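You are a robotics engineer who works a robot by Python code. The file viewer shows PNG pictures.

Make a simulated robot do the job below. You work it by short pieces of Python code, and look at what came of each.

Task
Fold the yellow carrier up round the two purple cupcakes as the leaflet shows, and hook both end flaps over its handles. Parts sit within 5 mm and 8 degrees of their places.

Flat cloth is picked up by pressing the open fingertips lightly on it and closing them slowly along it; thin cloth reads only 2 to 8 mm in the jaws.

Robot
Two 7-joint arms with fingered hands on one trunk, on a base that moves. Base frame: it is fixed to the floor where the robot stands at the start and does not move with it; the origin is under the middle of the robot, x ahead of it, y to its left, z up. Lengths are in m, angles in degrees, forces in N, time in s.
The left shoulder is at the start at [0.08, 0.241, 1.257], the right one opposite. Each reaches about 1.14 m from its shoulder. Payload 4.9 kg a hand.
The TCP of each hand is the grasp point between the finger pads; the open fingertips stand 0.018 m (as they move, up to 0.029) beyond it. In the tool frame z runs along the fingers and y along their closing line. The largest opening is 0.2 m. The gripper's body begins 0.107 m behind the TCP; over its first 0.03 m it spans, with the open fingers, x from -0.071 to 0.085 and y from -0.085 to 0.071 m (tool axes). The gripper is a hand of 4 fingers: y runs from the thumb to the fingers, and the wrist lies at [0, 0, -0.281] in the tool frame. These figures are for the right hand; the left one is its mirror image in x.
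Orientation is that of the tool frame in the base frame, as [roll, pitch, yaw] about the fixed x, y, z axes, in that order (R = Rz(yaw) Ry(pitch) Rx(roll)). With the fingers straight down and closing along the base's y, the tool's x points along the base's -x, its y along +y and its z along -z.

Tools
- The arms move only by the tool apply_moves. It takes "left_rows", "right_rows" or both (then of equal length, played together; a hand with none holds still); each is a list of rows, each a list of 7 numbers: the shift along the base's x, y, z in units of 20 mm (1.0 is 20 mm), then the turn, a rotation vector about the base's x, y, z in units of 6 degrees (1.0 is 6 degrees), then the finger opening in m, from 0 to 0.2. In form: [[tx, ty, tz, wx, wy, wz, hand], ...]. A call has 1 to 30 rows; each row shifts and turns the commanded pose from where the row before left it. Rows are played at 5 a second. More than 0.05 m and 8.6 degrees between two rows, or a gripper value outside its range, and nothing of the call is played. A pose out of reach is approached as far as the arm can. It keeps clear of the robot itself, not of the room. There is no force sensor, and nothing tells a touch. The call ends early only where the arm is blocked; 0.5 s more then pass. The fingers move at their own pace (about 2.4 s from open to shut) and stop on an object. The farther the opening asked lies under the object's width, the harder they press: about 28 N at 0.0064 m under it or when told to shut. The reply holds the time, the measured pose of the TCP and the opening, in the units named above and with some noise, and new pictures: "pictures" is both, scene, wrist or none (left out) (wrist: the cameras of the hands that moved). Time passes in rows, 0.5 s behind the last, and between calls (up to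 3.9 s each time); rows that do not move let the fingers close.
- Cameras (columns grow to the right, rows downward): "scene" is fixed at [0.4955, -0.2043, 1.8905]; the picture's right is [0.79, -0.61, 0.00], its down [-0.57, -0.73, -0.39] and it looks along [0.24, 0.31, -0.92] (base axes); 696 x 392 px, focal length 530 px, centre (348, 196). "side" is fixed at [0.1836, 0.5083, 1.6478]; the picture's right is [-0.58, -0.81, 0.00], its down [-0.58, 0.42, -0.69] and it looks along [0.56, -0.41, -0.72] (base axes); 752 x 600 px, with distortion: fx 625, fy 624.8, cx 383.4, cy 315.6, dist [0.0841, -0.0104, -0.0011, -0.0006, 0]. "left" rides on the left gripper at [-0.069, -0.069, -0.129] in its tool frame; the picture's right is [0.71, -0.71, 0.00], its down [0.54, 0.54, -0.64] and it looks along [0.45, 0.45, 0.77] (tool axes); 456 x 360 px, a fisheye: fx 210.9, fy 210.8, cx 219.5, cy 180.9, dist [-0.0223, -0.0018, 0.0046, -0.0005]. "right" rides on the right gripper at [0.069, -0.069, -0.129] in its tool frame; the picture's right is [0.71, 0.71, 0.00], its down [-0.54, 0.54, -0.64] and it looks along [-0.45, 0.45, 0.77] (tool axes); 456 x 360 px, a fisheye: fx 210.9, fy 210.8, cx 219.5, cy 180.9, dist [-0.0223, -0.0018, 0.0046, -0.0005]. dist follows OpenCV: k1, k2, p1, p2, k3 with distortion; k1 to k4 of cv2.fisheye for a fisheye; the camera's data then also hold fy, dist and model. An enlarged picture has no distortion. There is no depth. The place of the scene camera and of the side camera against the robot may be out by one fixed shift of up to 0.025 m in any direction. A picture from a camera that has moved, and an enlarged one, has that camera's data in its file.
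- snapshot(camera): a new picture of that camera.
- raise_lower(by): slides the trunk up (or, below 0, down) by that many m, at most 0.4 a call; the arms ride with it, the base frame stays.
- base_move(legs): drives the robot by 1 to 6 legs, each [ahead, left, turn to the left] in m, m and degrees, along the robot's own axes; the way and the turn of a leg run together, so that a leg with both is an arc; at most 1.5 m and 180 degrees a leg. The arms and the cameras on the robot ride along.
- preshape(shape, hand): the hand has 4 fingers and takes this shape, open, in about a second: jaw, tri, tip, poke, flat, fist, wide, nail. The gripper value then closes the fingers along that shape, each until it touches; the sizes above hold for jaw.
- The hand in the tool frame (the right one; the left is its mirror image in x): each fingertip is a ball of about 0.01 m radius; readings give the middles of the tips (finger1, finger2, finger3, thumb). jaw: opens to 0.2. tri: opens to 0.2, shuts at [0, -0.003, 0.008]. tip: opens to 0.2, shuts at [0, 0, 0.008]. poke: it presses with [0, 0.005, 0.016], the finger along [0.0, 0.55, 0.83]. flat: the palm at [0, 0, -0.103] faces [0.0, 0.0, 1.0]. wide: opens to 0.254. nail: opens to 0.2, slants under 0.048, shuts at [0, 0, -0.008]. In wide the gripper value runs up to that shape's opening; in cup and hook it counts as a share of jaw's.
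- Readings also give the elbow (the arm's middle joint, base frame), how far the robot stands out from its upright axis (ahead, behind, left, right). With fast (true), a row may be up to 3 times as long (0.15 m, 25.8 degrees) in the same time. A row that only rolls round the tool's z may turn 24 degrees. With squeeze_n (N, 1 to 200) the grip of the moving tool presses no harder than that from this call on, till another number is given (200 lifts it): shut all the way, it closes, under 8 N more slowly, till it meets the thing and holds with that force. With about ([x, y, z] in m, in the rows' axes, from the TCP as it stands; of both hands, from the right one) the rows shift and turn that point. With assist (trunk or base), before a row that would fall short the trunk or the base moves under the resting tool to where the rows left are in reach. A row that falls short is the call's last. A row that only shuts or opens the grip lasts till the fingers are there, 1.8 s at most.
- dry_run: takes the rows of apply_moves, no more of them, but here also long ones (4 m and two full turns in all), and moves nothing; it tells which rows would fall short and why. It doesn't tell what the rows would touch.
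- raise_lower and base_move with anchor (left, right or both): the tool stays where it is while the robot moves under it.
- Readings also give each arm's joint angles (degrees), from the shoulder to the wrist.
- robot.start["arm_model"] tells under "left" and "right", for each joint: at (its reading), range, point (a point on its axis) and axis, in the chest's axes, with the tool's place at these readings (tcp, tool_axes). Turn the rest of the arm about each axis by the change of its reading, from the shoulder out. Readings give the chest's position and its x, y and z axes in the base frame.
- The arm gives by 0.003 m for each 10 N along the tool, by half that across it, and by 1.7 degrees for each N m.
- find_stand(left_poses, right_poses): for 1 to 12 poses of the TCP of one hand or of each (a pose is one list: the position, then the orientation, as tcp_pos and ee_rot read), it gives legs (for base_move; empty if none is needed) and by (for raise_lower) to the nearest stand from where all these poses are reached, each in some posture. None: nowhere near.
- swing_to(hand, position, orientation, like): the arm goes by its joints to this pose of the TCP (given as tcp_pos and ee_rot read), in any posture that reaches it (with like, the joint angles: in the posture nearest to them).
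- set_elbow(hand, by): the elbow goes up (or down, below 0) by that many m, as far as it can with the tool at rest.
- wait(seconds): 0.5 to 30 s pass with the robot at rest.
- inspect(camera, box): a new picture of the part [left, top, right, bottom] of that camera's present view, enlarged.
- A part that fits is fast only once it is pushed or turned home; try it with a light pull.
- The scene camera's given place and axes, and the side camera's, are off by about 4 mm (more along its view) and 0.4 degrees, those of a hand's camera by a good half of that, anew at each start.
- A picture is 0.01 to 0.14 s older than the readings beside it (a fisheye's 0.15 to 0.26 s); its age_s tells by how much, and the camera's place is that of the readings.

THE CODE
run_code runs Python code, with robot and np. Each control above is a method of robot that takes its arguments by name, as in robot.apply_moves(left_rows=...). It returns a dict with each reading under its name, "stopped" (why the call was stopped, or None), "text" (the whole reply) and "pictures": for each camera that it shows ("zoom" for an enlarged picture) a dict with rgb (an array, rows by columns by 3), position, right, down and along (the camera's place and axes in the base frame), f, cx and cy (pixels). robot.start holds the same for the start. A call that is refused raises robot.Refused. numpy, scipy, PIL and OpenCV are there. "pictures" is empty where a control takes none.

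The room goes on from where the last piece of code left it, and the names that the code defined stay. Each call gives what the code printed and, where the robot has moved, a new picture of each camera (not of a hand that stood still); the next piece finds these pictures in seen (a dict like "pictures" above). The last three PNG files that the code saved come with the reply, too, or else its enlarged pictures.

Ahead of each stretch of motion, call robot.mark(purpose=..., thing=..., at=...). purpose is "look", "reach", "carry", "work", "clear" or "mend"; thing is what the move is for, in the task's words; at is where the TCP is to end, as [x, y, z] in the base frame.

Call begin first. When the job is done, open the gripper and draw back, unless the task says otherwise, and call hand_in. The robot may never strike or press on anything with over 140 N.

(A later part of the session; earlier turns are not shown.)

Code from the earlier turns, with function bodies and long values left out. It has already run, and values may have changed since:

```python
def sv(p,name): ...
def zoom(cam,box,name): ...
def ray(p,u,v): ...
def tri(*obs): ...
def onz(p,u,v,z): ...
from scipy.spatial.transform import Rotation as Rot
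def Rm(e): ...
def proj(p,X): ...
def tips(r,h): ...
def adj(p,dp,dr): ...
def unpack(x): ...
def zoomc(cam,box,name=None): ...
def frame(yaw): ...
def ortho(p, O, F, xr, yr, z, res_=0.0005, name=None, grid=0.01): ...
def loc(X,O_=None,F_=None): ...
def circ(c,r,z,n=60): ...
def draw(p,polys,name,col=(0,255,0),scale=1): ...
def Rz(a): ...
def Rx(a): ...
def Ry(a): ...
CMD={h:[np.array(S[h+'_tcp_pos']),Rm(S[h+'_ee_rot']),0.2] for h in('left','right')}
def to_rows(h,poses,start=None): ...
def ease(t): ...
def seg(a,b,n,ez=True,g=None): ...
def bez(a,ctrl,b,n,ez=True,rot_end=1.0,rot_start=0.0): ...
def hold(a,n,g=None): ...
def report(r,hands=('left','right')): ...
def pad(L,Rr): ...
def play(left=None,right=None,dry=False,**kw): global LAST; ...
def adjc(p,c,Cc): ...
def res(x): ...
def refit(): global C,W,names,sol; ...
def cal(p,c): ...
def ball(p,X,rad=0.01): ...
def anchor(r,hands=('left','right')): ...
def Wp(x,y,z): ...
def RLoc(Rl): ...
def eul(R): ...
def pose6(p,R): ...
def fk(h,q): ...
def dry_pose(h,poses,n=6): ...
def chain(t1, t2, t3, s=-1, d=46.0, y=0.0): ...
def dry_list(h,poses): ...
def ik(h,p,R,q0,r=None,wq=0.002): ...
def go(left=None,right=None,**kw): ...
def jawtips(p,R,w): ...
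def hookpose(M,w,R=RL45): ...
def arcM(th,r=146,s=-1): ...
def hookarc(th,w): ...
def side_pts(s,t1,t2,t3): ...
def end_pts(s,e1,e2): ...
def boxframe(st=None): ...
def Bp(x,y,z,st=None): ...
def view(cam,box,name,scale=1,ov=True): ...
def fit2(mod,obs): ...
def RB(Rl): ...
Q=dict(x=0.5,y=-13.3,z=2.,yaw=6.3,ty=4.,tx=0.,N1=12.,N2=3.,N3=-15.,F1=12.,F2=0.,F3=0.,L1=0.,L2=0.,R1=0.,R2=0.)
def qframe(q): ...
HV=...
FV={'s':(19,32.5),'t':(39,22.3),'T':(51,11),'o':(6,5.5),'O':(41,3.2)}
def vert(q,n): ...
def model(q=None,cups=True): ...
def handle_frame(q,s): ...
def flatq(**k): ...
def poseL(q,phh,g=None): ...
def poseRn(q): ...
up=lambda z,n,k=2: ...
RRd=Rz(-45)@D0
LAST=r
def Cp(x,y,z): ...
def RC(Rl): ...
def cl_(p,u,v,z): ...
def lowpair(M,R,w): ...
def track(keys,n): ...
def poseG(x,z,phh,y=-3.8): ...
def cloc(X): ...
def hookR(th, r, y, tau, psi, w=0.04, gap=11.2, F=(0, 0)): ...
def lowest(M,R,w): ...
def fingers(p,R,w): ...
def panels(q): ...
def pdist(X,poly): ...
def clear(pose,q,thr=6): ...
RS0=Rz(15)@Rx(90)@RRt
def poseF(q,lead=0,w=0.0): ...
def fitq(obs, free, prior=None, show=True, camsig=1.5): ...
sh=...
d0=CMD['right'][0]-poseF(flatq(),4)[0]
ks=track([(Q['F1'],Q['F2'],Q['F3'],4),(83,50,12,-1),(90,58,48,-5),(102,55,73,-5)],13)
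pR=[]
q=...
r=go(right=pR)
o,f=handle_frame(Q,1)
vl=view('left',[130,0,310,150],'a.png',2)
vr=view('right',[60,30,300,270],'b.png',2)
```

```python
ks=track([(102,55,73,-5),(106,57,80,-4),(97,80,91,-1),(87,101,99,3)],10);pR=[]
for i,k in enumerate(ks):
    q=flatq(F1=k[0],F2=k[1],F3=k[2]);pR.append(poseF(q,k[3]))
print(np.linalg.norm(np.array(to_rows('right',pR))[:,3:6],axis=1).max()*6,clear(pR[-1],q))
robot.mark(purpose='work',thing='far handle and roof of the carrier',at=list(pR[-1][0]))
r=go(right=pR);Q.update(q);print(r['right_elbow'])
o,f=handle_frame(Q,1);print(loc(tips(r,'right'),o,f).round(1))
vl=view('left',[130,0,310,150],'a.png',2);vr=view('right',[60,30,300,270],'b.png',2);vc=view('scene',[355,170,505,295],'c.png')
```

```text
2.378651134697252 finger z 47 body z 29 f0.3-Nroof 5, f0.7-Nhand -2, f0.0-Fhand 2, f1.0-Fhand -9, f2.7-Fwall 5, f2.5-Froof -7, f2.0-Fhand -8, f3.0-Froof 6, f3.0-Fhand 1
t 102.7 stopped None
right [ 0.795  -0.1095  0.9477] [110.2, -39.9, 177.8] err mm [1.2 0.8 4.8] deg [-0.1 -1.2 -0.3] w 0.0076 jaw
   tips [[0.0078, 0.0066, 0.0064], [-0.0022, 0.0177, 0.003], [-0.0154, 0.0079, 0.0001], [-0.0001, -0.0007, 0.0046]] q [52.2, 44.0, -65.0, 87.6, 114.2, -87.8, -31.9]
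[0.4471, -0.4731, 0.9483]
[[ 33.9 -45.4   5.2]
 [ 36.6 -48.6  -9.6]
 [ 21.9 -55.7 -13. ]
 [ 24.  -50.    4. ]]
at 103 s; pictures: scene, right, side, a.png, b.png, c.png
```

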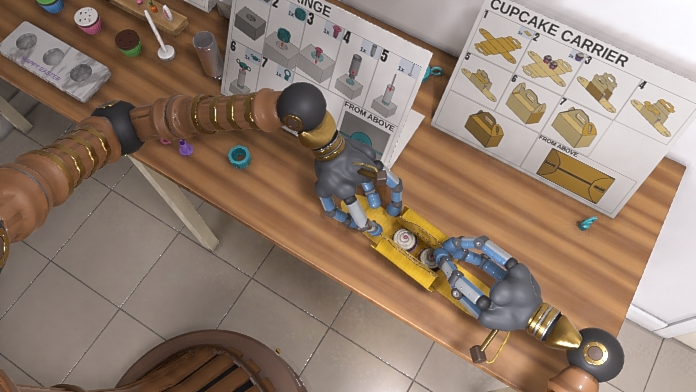

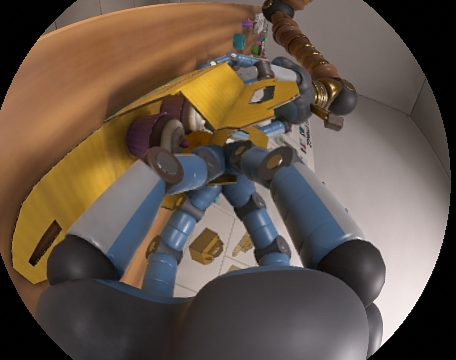

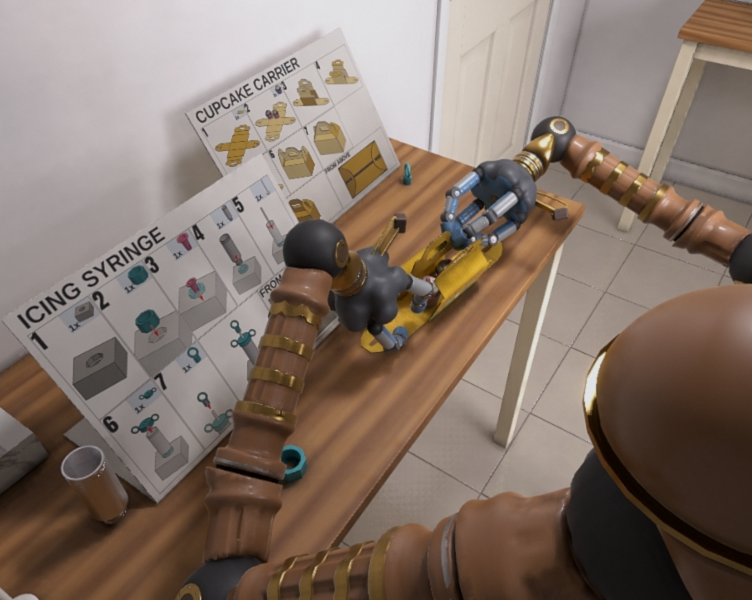

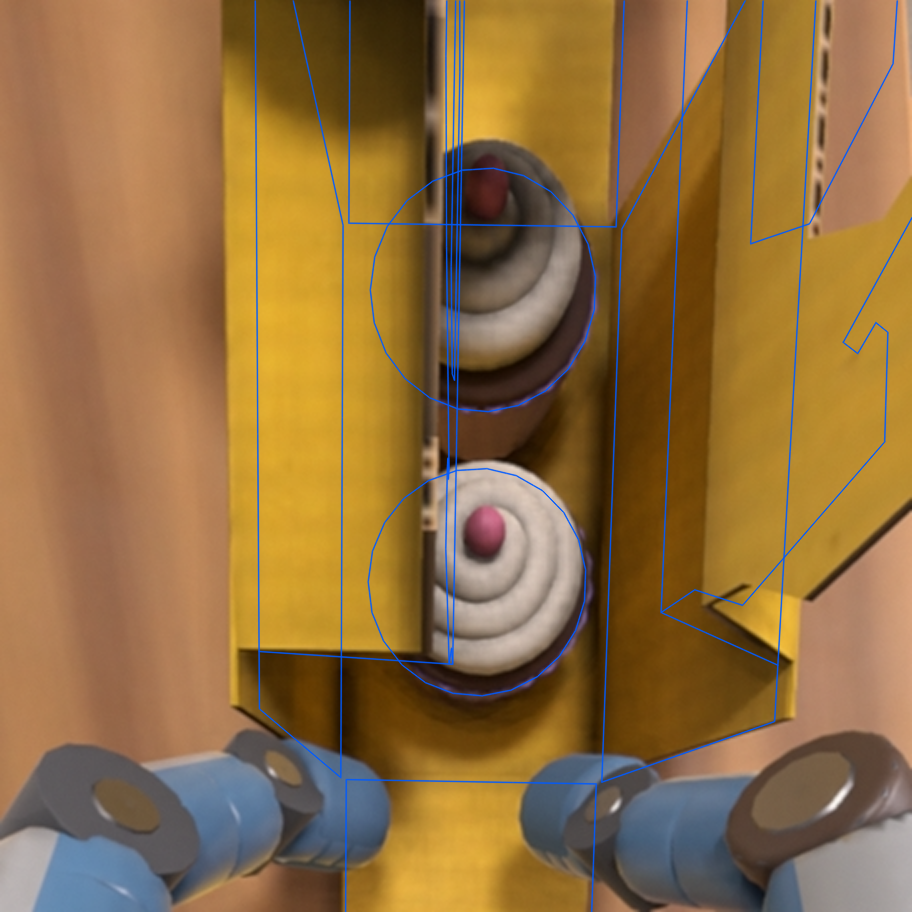

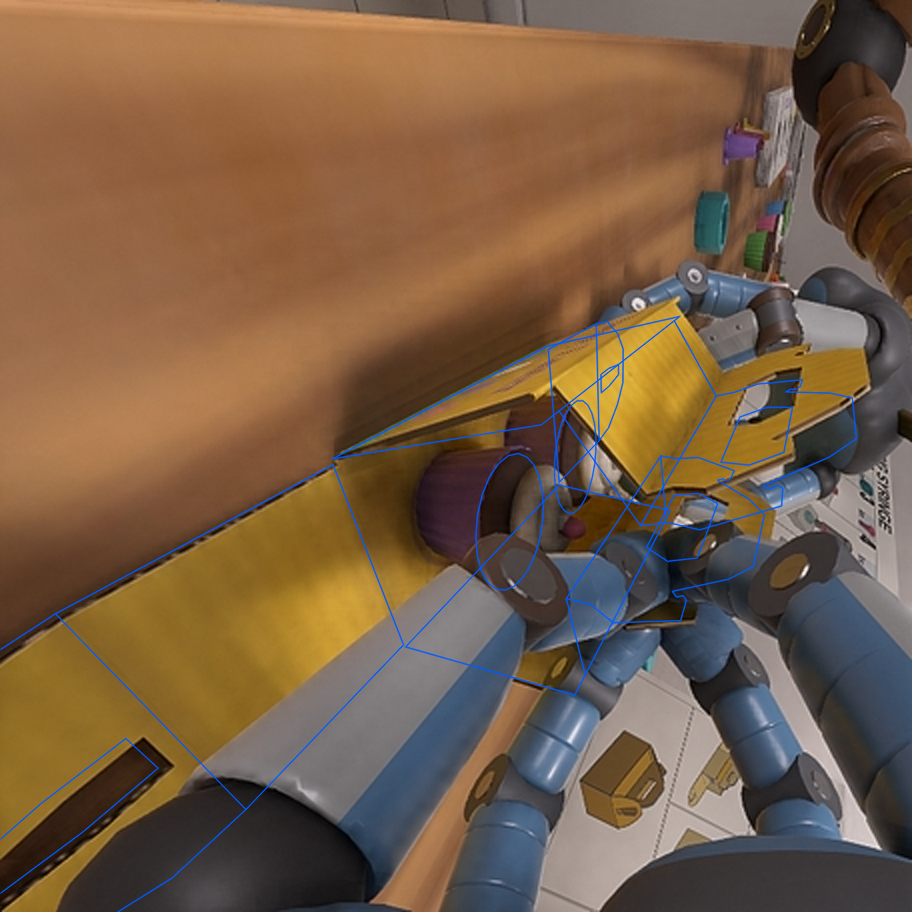

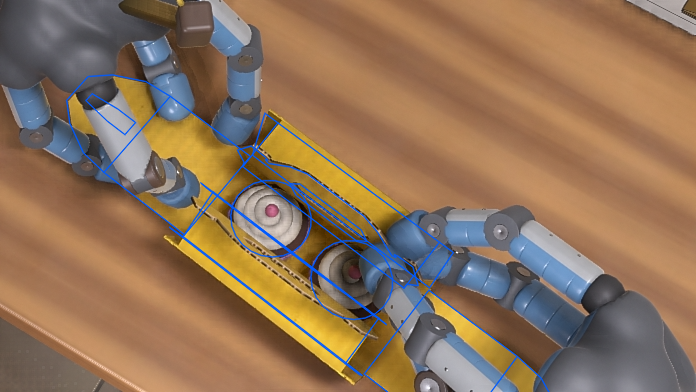

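```python
ks=track([(87,101,99,3),(82,90,86,2),(79,78,74,0)],3);ps=[poseF(flatq(F1=k[0],F2=k[1],F3=k[2]),k[3]) for k in ks]
a=ps[-1];Fq=RC(np.eye(3))
o1=[a[0]+Fq@[0,-0.002,0.003],a[1],0.036];o2=[a[0]+Fq@[0.002,-0.016,0.010],a[1],0.036];o3=[a[0]+Fq@[0,-0.036,0.022],a[1],0.045]
top=[Cp(0,-8,175),RC(RRd),0.125]
arc=bez(o3,[Cp(8,-135,170),Cp(0,-70,195)],top,13)
for i,q_ in enumerate(arc): q_[2]=min(0.125,0.05+0.009*i)
qq=flatq(F1=77,F2=68,F3=66,N1=74,N2=66,N3=68)
for p_ in [o1,o2,o3]+arc: print(cloc(p_[0]).round(),clear(p_,qq))
robot.mark(purpose='reach',thing='both handles of the carrier',at=list(Cp(0,-8,108)))
r=go(right=ps+[o1,o1,o2,o3]+arc);Q.update(qq);print(r['right_elbow'])
vl=view('left',[130,0,310,150],'a.png',2);vr=view('right',[130,50,310,230],'b.png',2);vs=view('side',[395,215,515,330],'c.png')
```

```text
[ 14. -57. 103.] finger z 57 body z 50 f1.0-Fhand -4, f2.5-Fwall 3, f2.1-Froof -10, f2.0-Fhand -1, f3.3-Nroof 4, f3.3-Nhand 4
[ 16. -71. 110.] finger z 64 body z 57 f1.0-Fhand -2, f2.0-Froof 1, f2.0-Fhand 2
[ 14. -91. 122.] finger z 75 body z 69 
[ 13. -96. 128.] finger z 84 body z 83 
[  12. -102.  137.] finger z 94 body z 102 
[  11. -105.  146.] finger z 103 body z 124 
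[   9. -105.  155.] finger z 110 body z 148 
[   7. -101.  164.] finger z 118 body z 173 
[  6. -94. 171.] finger z 127 body z 197 
[  4. -84. 177.] finger z 134 body z 220 
[  3. -70. 180.] finger z 141 body z 239 
[  2. -56. 182.] finger z 147 body z 255 
[  1. -42. 182.] finger z 152 body z 267 
[  0. -28. 180.] finger z 155 body z 276 
[  0. -17. 178.] finger z 157 body z 281 
[ -0.  -8. 175.] finger z 158 body z 284 
t 107.2 stopped None
right [ 0.7834 -0.0646  1.0376] [-179.7, -0.1, 147.3] err mm [-0.3 -0.   1.5] deg [-0.2  0.2  0.1] w 0.1285 jaw
   tips [[0.0721, -0.0004, 0.0086], [0.0006, 0.0759, 0.0072], [-0.0768, 0.0004, 0.0081], [0.0, -0.0715, 0.0077]] q [31.6, 87.9, -79.7, 104.9, 90.6, -100.7, 15.9]
[0.6226, -0.4378, 1.2454]
at 107 s; pictures: scene, right, side, a.png, b.png, c.png
```

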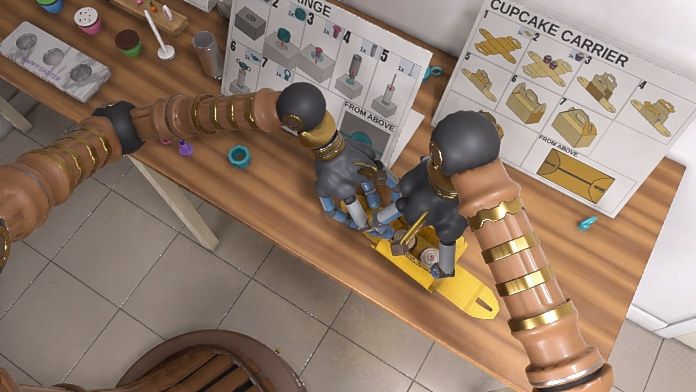

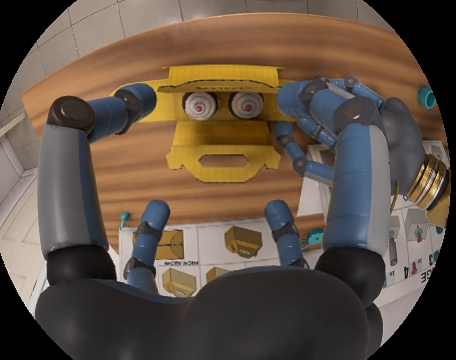

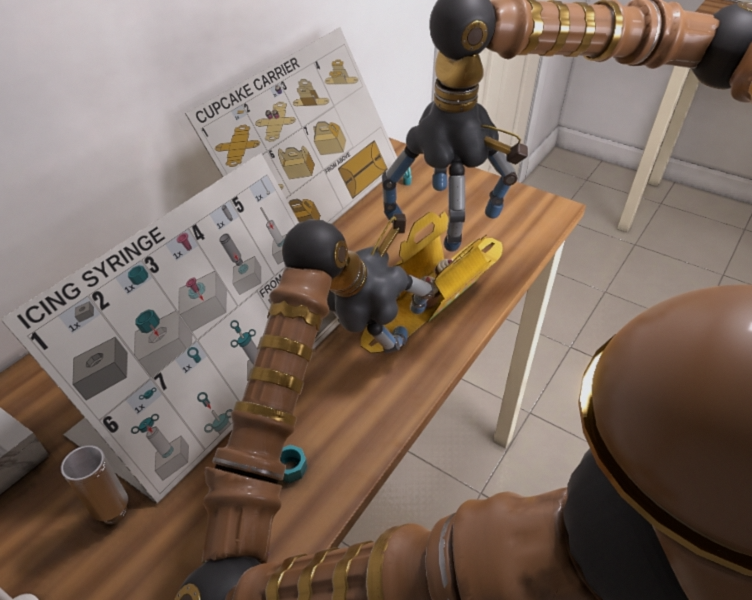

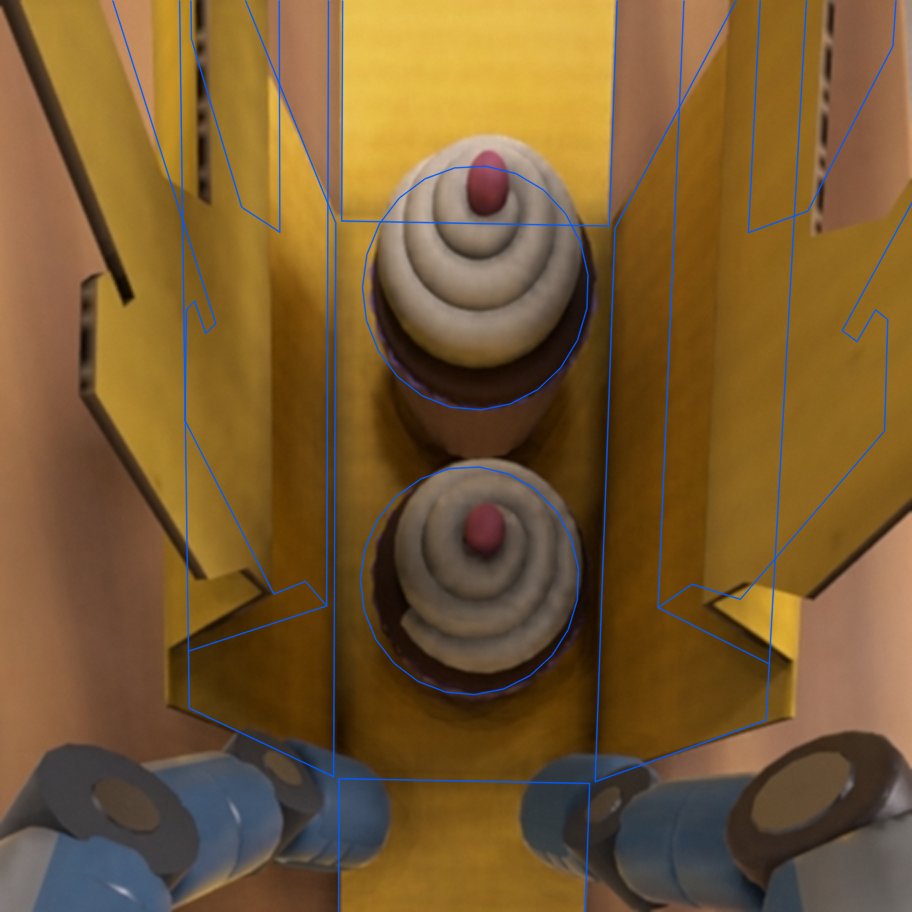

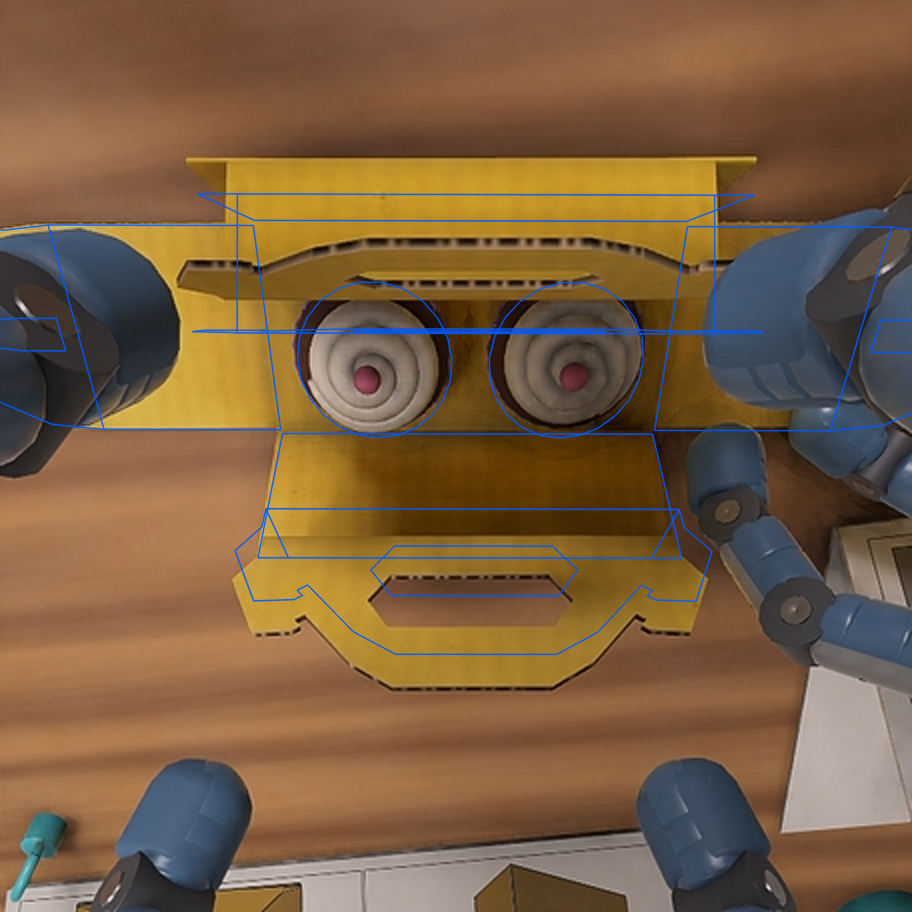

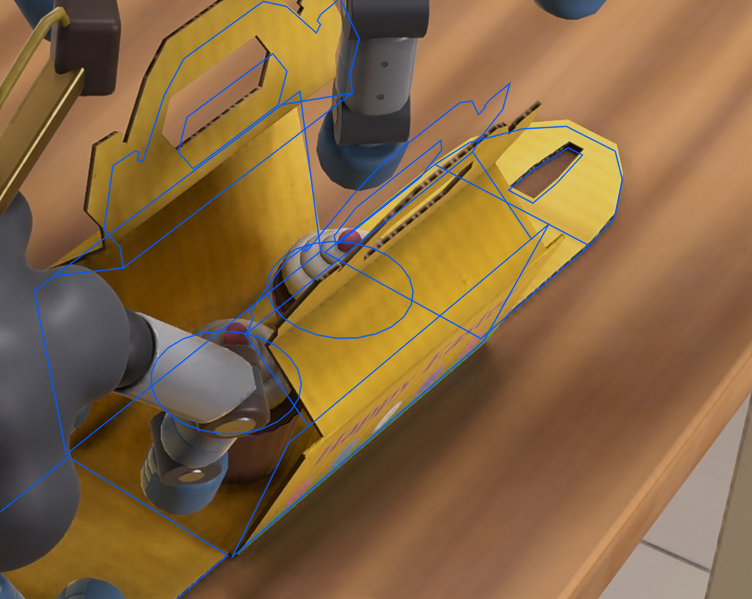

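```python
import inspect as _ins
sh=fitq([(vl,2,{'FB+':(168,707),'Fb+':(171,651),'FC+':(269,594),'Fe+':(203,578),'FE+':(88,393),'Fn+':(127,300),'NB+':(795,716),'Nb+':(792,661),'NC+':(706,604),'Ne+':(810,597)}),
(vr,2,{'NB-':(187,158),'NB+':(756,157),'NT-':(368,243),'NT+':(590,242),'FT-':(390,688),'FT+':(554,688),'FE-':(253,634),'FE+':(692,632),'Fe-':(232,580),'cR':(367,380),'cL':(574,377)})],['x','y','yaw','N1','N2','N3','F1','F2','F3'])
print(HV,FV)
v1=view('left',[0,0,456,360],'a.png');v2=view('right',[0,0,456,360],'b.png');v3=view('side',[250,150,600,450],'c.png')
```

```text
{'x': -23.8, 'y': -37.2, 'z': 0, 'yaw': 4.2, 'ty': 0, 'tx': 0, 'N1': 70.2, 'N2': 66.7, 'N3': 71.1, 'F1': 71.1, 'F2': 63.8, 'F3': 56.6, 'L1': 0.0, 'L2': 0.0, 'R1': 0.0, 'R2': 0.0}
  shift [-0.8 -0.   1.1] res {'FB+': [0.8, 0.0], 'Fb+': [-0.1, 0.1], 'FC+': [-0.1, -0.2], 'Fe+': [-0.1, 0.1], 'FE+': [-0.1, 0.5], 'Fn+': [-0.2, -0.2], 'NB+': [-0.2, 0.1], 'Nb+': [1.2, 0.0], 'NC+': [0.1, -0.2], 'Ne+': [-0.2, -0.1]}
  shift [ 0.8  0.  -1.3] res {'NB-': [-0.1, 0.2], 'NB+': [0.3, 0.1], 'NT-': [0.1, -0.1], 'NT+': [0.4, 0.0], 'FT-': [0.8, -0.1], 'FT+': [-0.3, -0.2], 'FE-': [-0.3, -0.3], 'FE+': [-0.1, -0.1], 'Fe-': [0.4, 0.2], 'cR': [-0.5, -0.2], 'cL': [-0.6, 0.7]}
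{'C': (0, 60), 'k': (8, 60), 'e': (18, 66), 'E': (37.5, 58), 'r': (37, 47.5), 'n': (31.5, 44.5), 's': (48.5, 31), 'T': (56, 20), 'h': (16, 22), 'm': (25.7, 28), 'H': (35.5, 22)} {'s': (19, 32.5), 't': (39, 22.3), 'T': (51, 11), 'o': (6, 5.5), 'O': (41, 3.2)}
at 107 s; pictures: a.png, b.png, c.png
```

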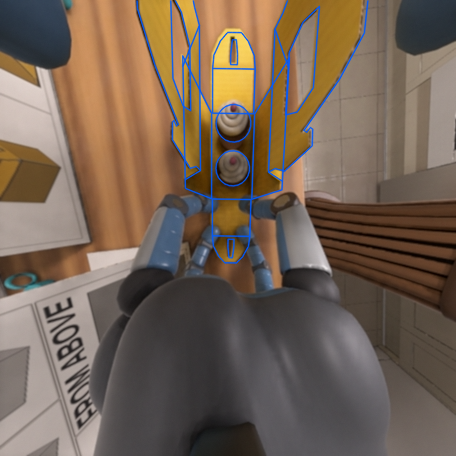

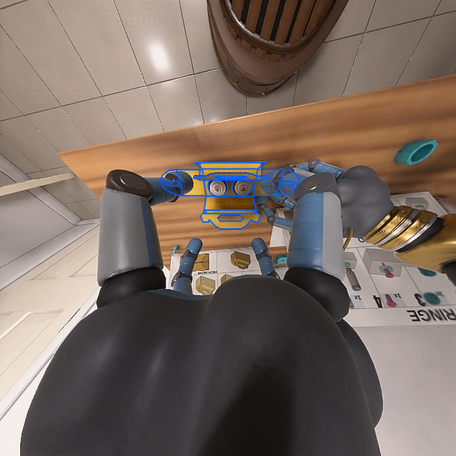

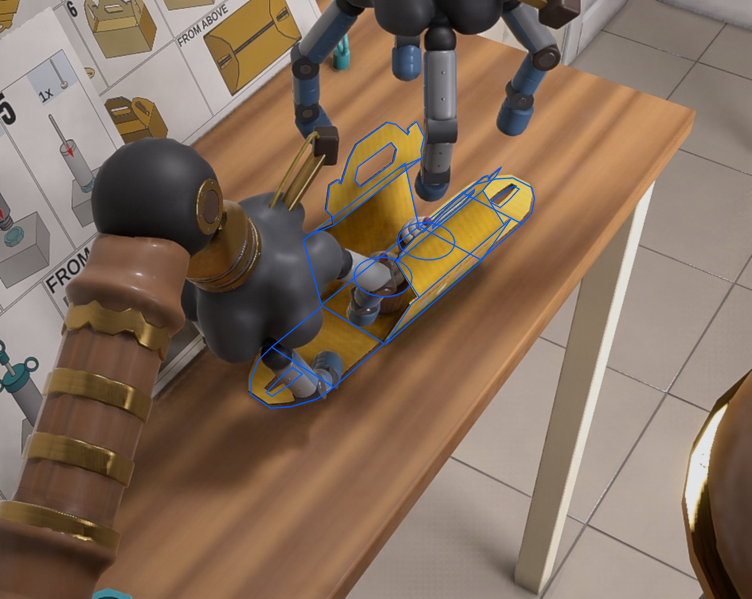

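```python
for s,k in((-1,'N'),(1,'F')):
    print(k,[np.round(v,1) for v in chain(Q[k+'1'],Q[k+'2'],Q[k+'3'],s)])
a=CMD['right'];print(cloc(a[0]),cloc(CMD['left'][0]))
b=[Cp(-2.5,0,108),RC(RRd),0.152]
P=seg(a,b,9)
for p in P: print(cloc(p[0]).round(0),clear(p,Q,8))
print(play(right=P,dry=True))
r=LAST
print([k for k in r.keys()])
print(r['text'])
```

```text
N [array([-36. ,   0. ,  -0.8]), array([-58.5,   0. ,  61.8]), array([-32.9,   0. ,  85.7]), array([-51.7,   0. , 127.7]), np.float64(65.8)]
F [array([36. ,  0. , -0.8]), array([57.5,  0. , 62.1]), array([32.8,  0. , 86.9]), array([ 42.1,   0. , 132. ]), np.float64(78.4)]
[  2.7422  -7.145  175.    ] [  4.1103 111.6224  30.0485]
[  3.  -7. 173.] finger z 156 body z 282 
[  2.  -6. 167.] finger z 150 body z 276 
[  1.  -5. 158.] finger z 141 body z 267 
[  1.  -4. 147.] finger z 130 body z 256 
[ -0.  -3. 136.] finger z 119 body z 245 f0.0-Nhand 4, f3.0-Nhand 5
[ -1.  -2. 125.] finger z 108 body z 234 f0.0-Nhand 3, f3.0-Nhand 4
[ -2.  -1. 116.] finger z 99 body z 225 f0.2-Nhand 5, f3.2-Nhand 5
[ -2.  -0. 110.] finger z 93 body z 219 f0.4-Nhand 6, f3.4-Nhand 6
[ -3.   0. 108.] finger z 91 body z 217 f0.4-Nhand 7, f3.4-Nhand 7
right_rows 9 max step 0.0112 m 0.0 deg
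every row is in reach
right fingertips at the last pose, as now bent (base frame): [[0.716, -0.02, 0.961], [0.818, 0.007, 0.96], [0.842, -0.1, 0.961], [0.738, -0.119, 0.961]]
{'stopped': None, 'text': 'every row is in reach\nright fingertips at the last pose, as now bent (base frame): [[0.716, -0.02, 0.961], [0.818, 0.007, 0.96], [0.842, -0.1, 0.961], [0.738, -0.119, 0.961]]', 'every row is in reach': '', 'right fingertips at the last pose, as now bent (base frame)': [[0.716, -0.02, 0.961], [0.818, 0.007, 0.96], [0.842, -0.1, 0.961], [0.738, -0.119, 0.961]], 'pictures': {}}
['stopped', 'text', 't', 'left_tcp_pos', 'left_ee_rot', 'left_grip_width', 'left_shape', 'left_fingertips', 'left_joint angles', 'left_elbow', 'right_tcp_pos', 'right_ee_rot', 'right_grip_width', 'right_shape', 'right_fingertips', 'right_joint angles', 'right_elbow', "right joints allow a turn about the tool's z of", 'trunk travel left (down, up)', 'robot x, y, heading', 'stands out', 'chest position', 'chest axes', 'pictures']
t: 107.2
left_tcp_pos: [0.7625, 0.0528, 0.8944]
left_ee_rot: [-153.6, 23.9, 153.8]
left_grip_width: 0.0502
left_shape: jaw
left_fingertips: [[-0.0337, 0.0002, 0.0078], [-0.0006, 0.035, 0.0084], [0.0345, 0.0002, 0.0077], [-0.0007, -0.0353, 0.0076]]
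left_joint angles: [52.6, 48.3, -77.9, 117.6, 68.6, -84.2, 112.5]
left_elbow: [0.4579, 0.4846, 0.9615]
right_tcp_pos: [0.7834, -0.0646, 1.0376]
right_ee_rot: [-179.7, -0.1, 147.3]
right_grip_width: 0.1285
right_shape: jaw
right_fingertips: [[0.0721, -0.0004, 0.0086], [0.0006, 0.0759, 0.0072], [-0.0768, 0.0004, 0.0081], [0.0, -0.0715, 0.0077]]
right_joint angles: [31.6, 87.9, -79.7, 104.9, 90.6, -100.7, 15.9]
right_elbow: [0.6226, -0.4378, 1.2454]
right joints allow a turn about the tool's z of: [150.0, -180.0]
trunk travel left (down, up): [-0.272, 0.568]
robot x, y, heading: [0.1374, 0.0002, 0.0]
stands out: [0.741, 0.3, 0.576, 0.517]
chest position: [0.1435, 0.0015, 1.2532]
chest axes: [[1.0, 0.0013, -0.0038], [-0.0013, 1.0, -0.0002], [0.0038, 0.0002, 1.0]]
at 107 s; pictures: scene, side
```

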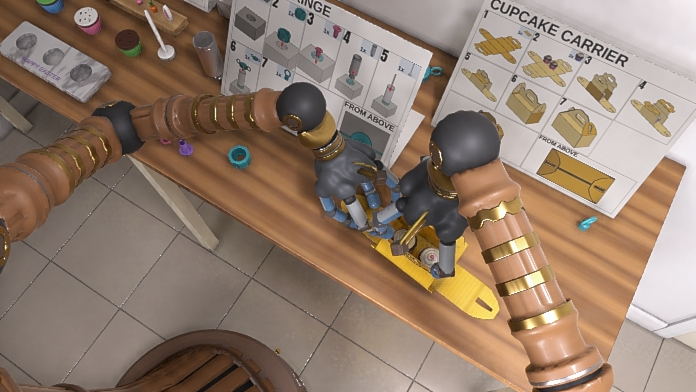

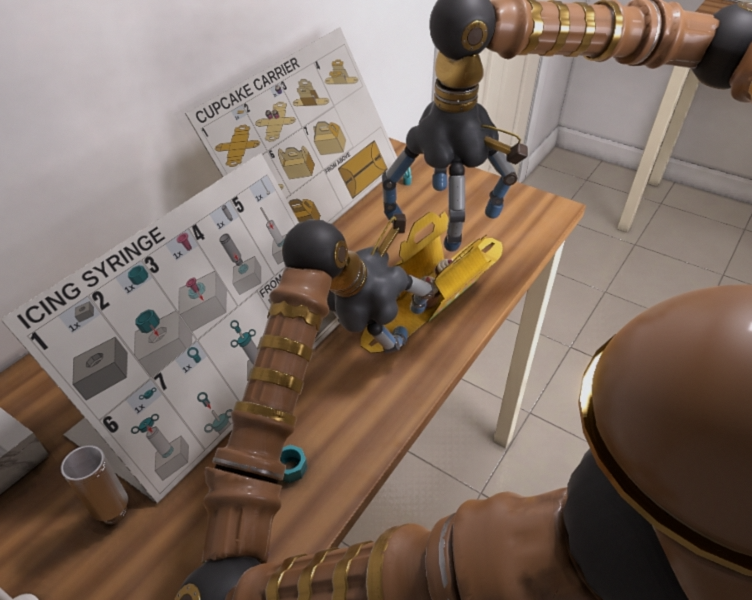

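```python
a=CMD['right'];b=[Cp(-3,0,107),RC(RRd),0.154]
P=bez(a,[Cp(-3,-3,160),Cp(-4,0,130)],b,9)
for p in P: print(cloc(p[0]).round(0),clear(p,Q,6))
robot.mark(purpose='reach',thing='both handles of the carrier',at=[float(v) for v in b[0]])
r=go(right=P)
print(r['stopped'],cloc(np.array(r['right_tcp_pos'])),r['right_grip_width'])
v1=view('left',[100,0,380,280],'a.png',2);v2=view('right',[130,110,330,290],'b.png',2);v3=view('side',[330,150,550,370],'c.png')
```

```text
[  2.  -6. 171.] finger z 154 body z 280 
[  0.  -5. 166.] finger z 149 body z 275 
[ -1.  -4. 158.] finger z 141 body z 267 
[ -2.  -3. 149.] finger z 132 body z 258 
[ -3.  -2. 139.] finger z 122 body z 248 
[ -3.  -1. 129.] finger z 112 body z 238 f0.0-Nhand 6
[ -3.  -0. 120.] finger z 103 body z 229 
[ -3.  -0. 112.] finger z 95 body z 221 
[ -3.  -0. 107.] finger z 90 body z 216 
t 109.3 stopped None
right [ 0.7756 -0.0581  0.9689] [-179.8, -0.3, 147.4] err mm [-1.   0.7  0.8] deg [-0.   0.4 -0.1] w 0.1538 jaw
   tips [[0.0872, -0.0005, 0.0081], [-0.0005, 0.0864, 0.0087], [-0.0859, -0.0002, 0.0084], [0.0002, -0.0872, 0.0078]] q [31.9, 83.5, -84.6, 106.3, 85.3, -97.0, 16.6]
None [ -3.8049   0.9301 107.8308] 0.1538
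at 109 s; pictures: scene, right, side, a.png, b.png, c.png
```

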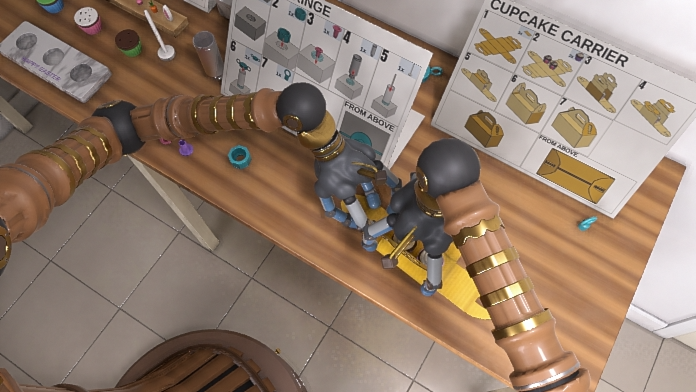

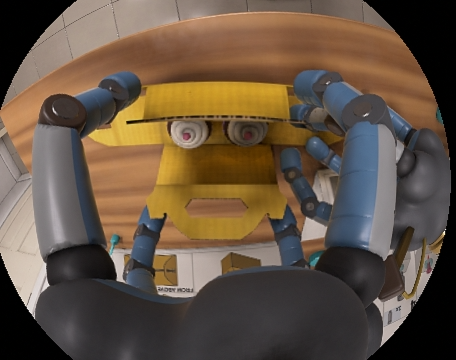

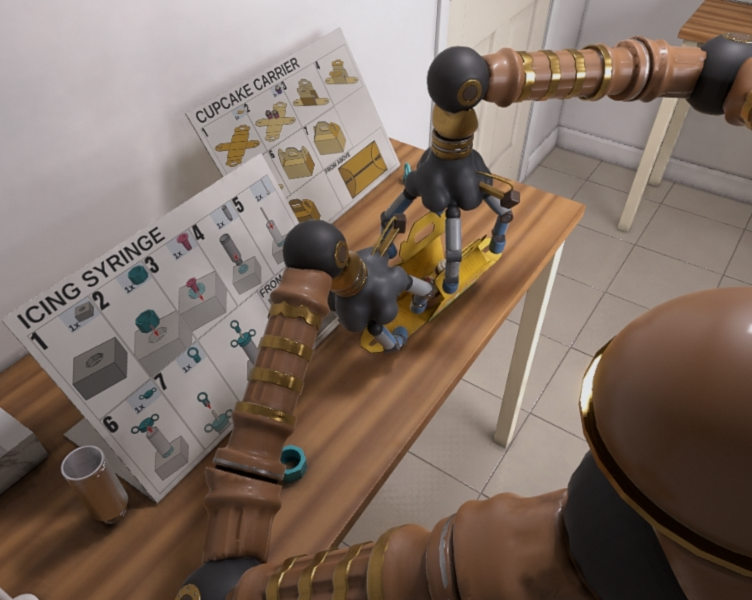

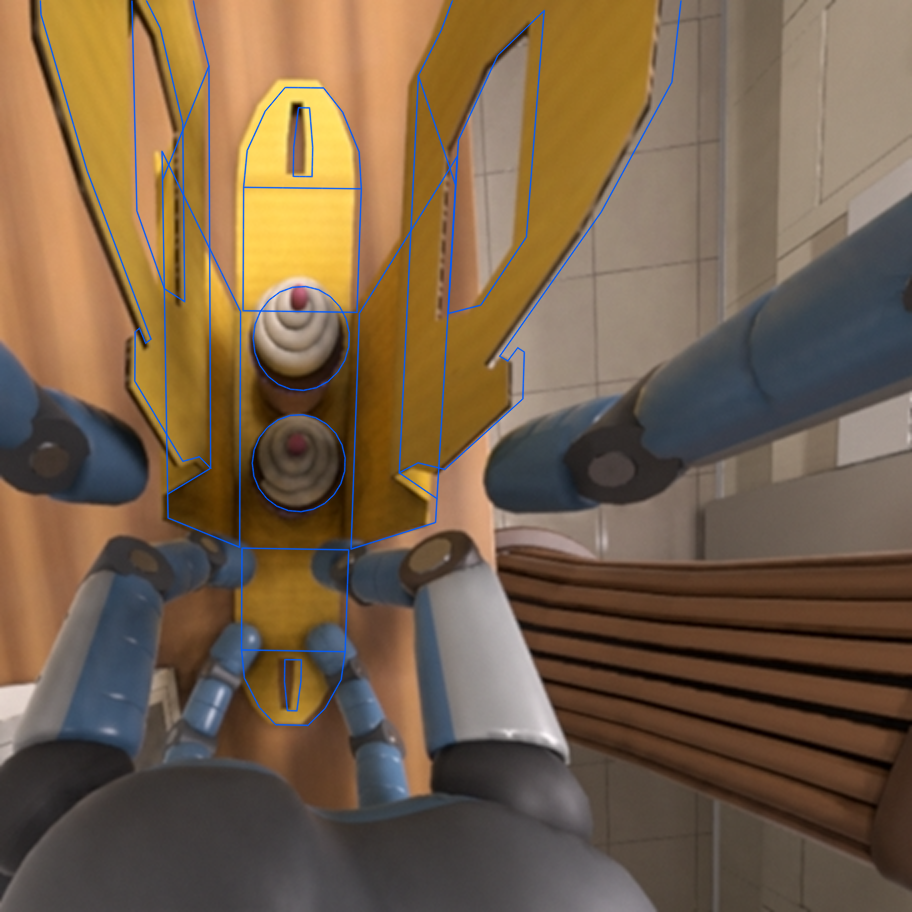

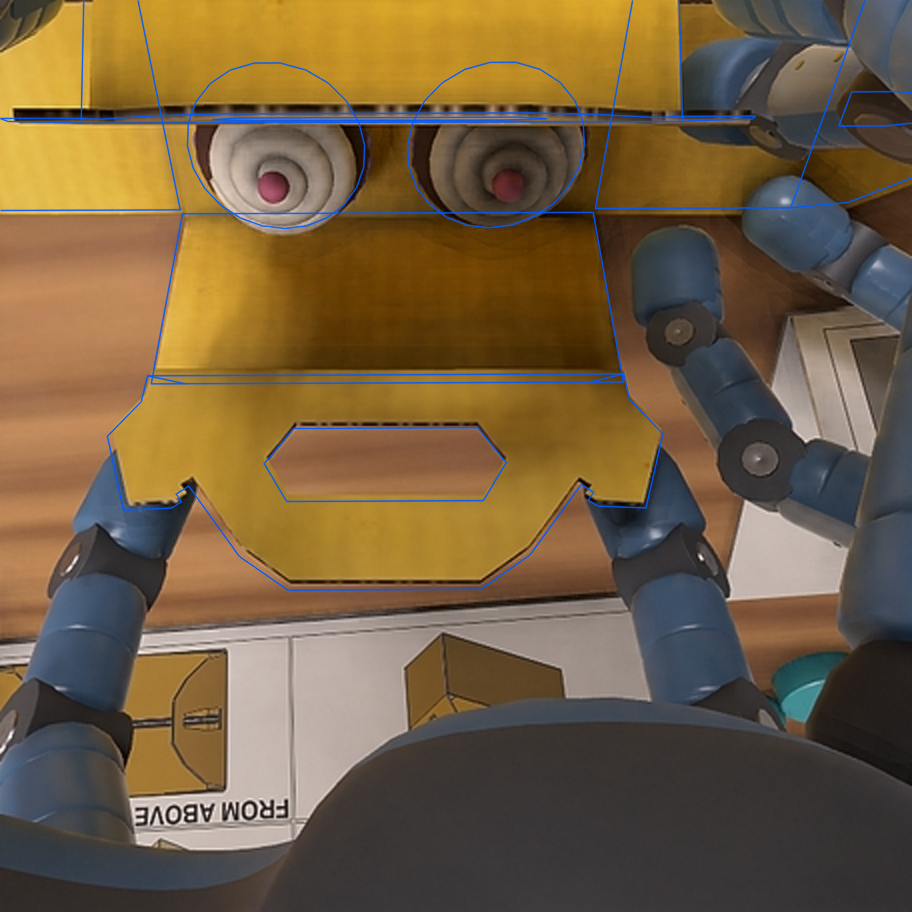

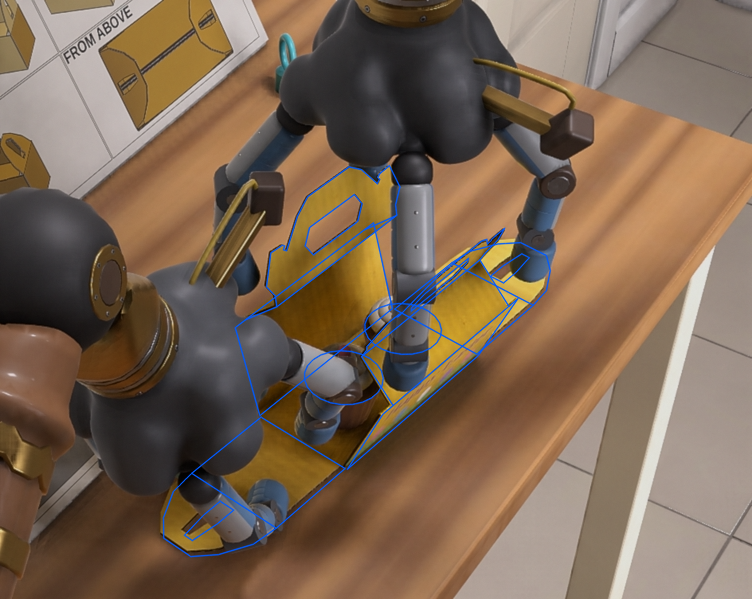

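```python
a=CMD['right'];b=[Cp(-0.5,0,99.5),RC(RRd),0.034]
n=12
P=[]
for i in range(1,n+1):
    t=i/n;u=np.clip((t-0.15)/0.85,0,1)
    P.append([a[0]+(b[0]-a[0])*u,b[1],a[2]+(b[2]-a[2])*t])
robot.mark(purpose='work',thing='side walls and handles of the carrier',at=[float(v) for v in b[0]])
r=go(right=P+hold(b,2))
print(r['stopped'],cloc(np.array(r['right_tcp_pos'])),r['right_grip_width'])
Q.update(N1=87,N2=70,N3=69,F1=87,F2=67,F3=60)
v1=view('left',[100,0,380,280],'a.png',2);v2=view('right',[130,110,330,290],'b.png',2);v3=view('side',[330,150,550,370],'c.png')
```

```text
t 116.2 stopped None
right [ 0.7774 -0.0559  0.9606] [-179.7, -0.3, 147.5] err mm [-1.6  2.4  0. ] deg [-0.1  0.4  0. ] w 0.0412 jaw
   tips [[0.0121, -0.003, -0.0007], [0.0, 0.0102, -0.002], [-0.0108, -0.0012, -0.0028], [0.0005, -0.016, -0.0013]] q [31.8, 83.4, -85.5, 105.9, 85.0, -96.1, 16.2]
None [-1.5726  2.6899 99.5308] 0.0412
at 116 s; pictures: scene, right, side, a.png, b.png, c.png
```

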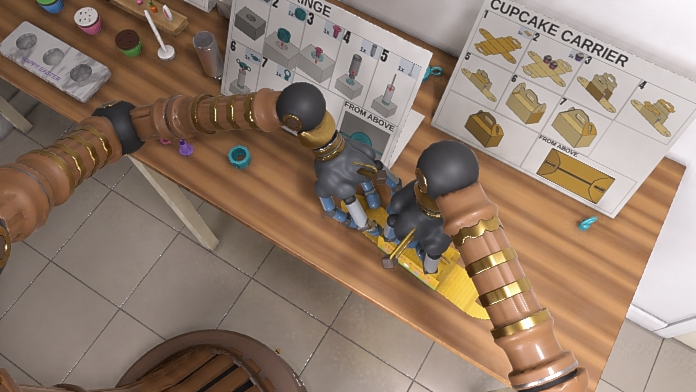

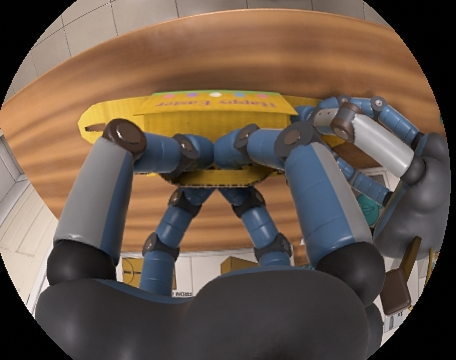

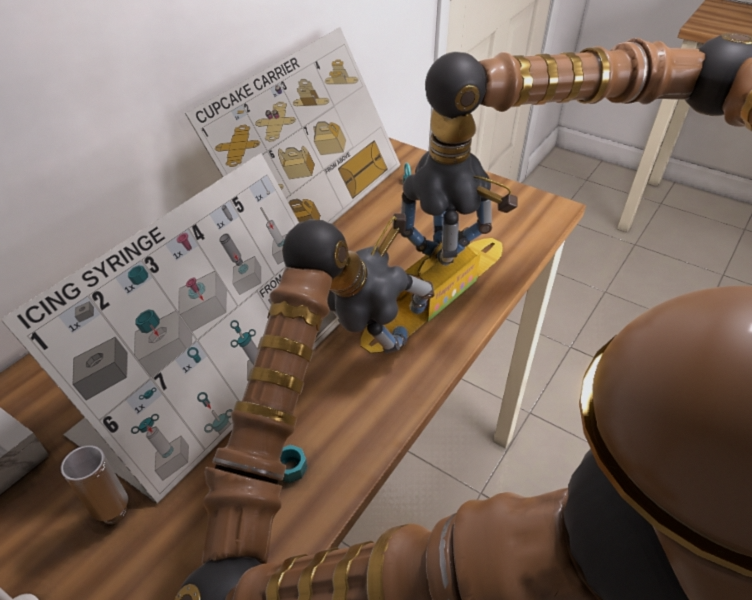

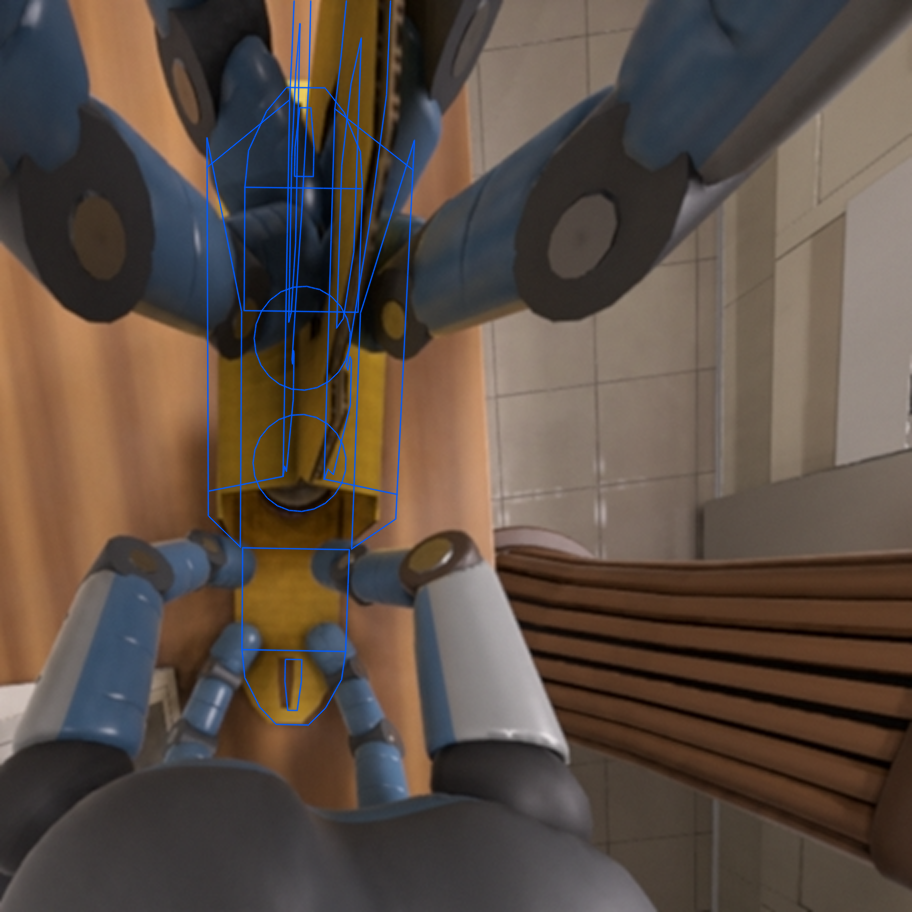

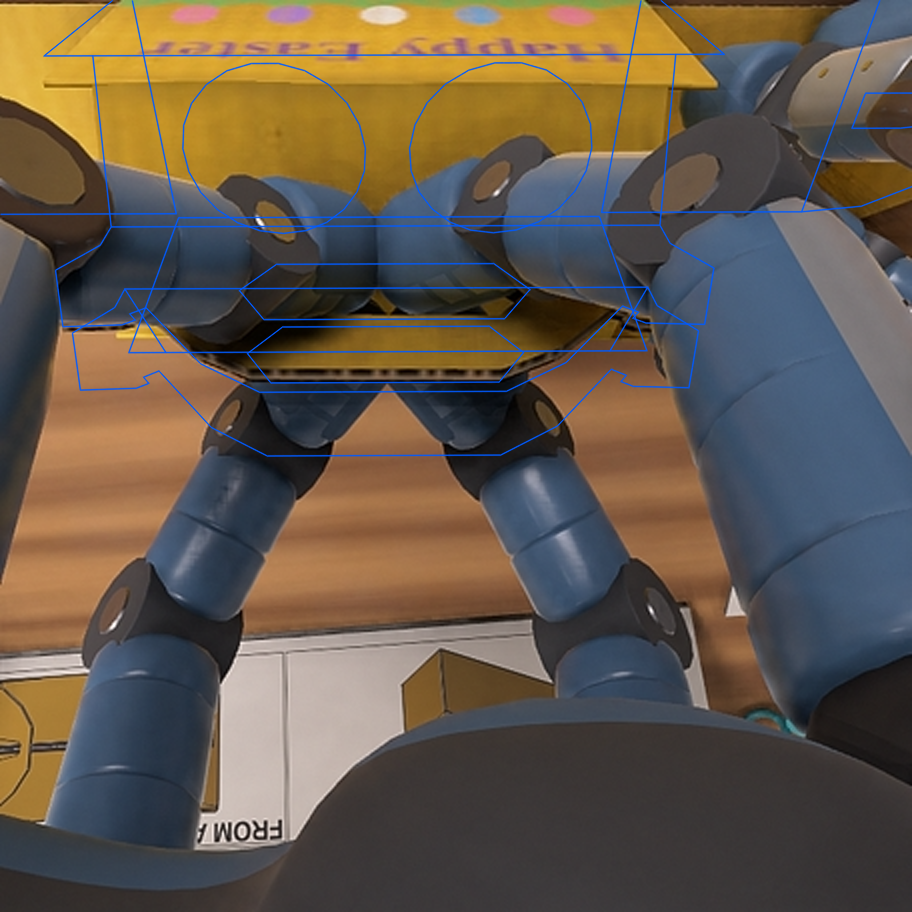

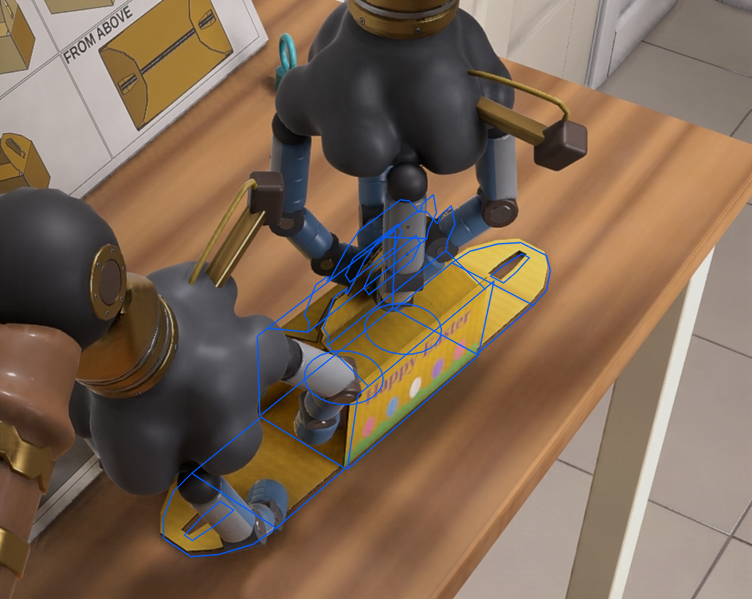

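```python
print([cloc(t).round(1) for t in tips(r,'right')])
Q.update(N1=92,N2=70,N3=82,F1=92,F2=69,F3=60)
v1=view('left',[160,40,300,180],'a.png',2,ov=False);v2=view('right',[130,80,330,240],'b.png',2,ov=False);v3=view('side',[390,200,510,330],'c.png',1.5,ov=False)
```

```text
[array([-12.2,   9.1, 100.3]), array([  5.6,   9.9, 101.5]), array([  5.2,  -5.8, 102.3]), array([-13.2,  -8.3, 100.9])]
at 116 s; pictures: a.png, b.png, c.png
```

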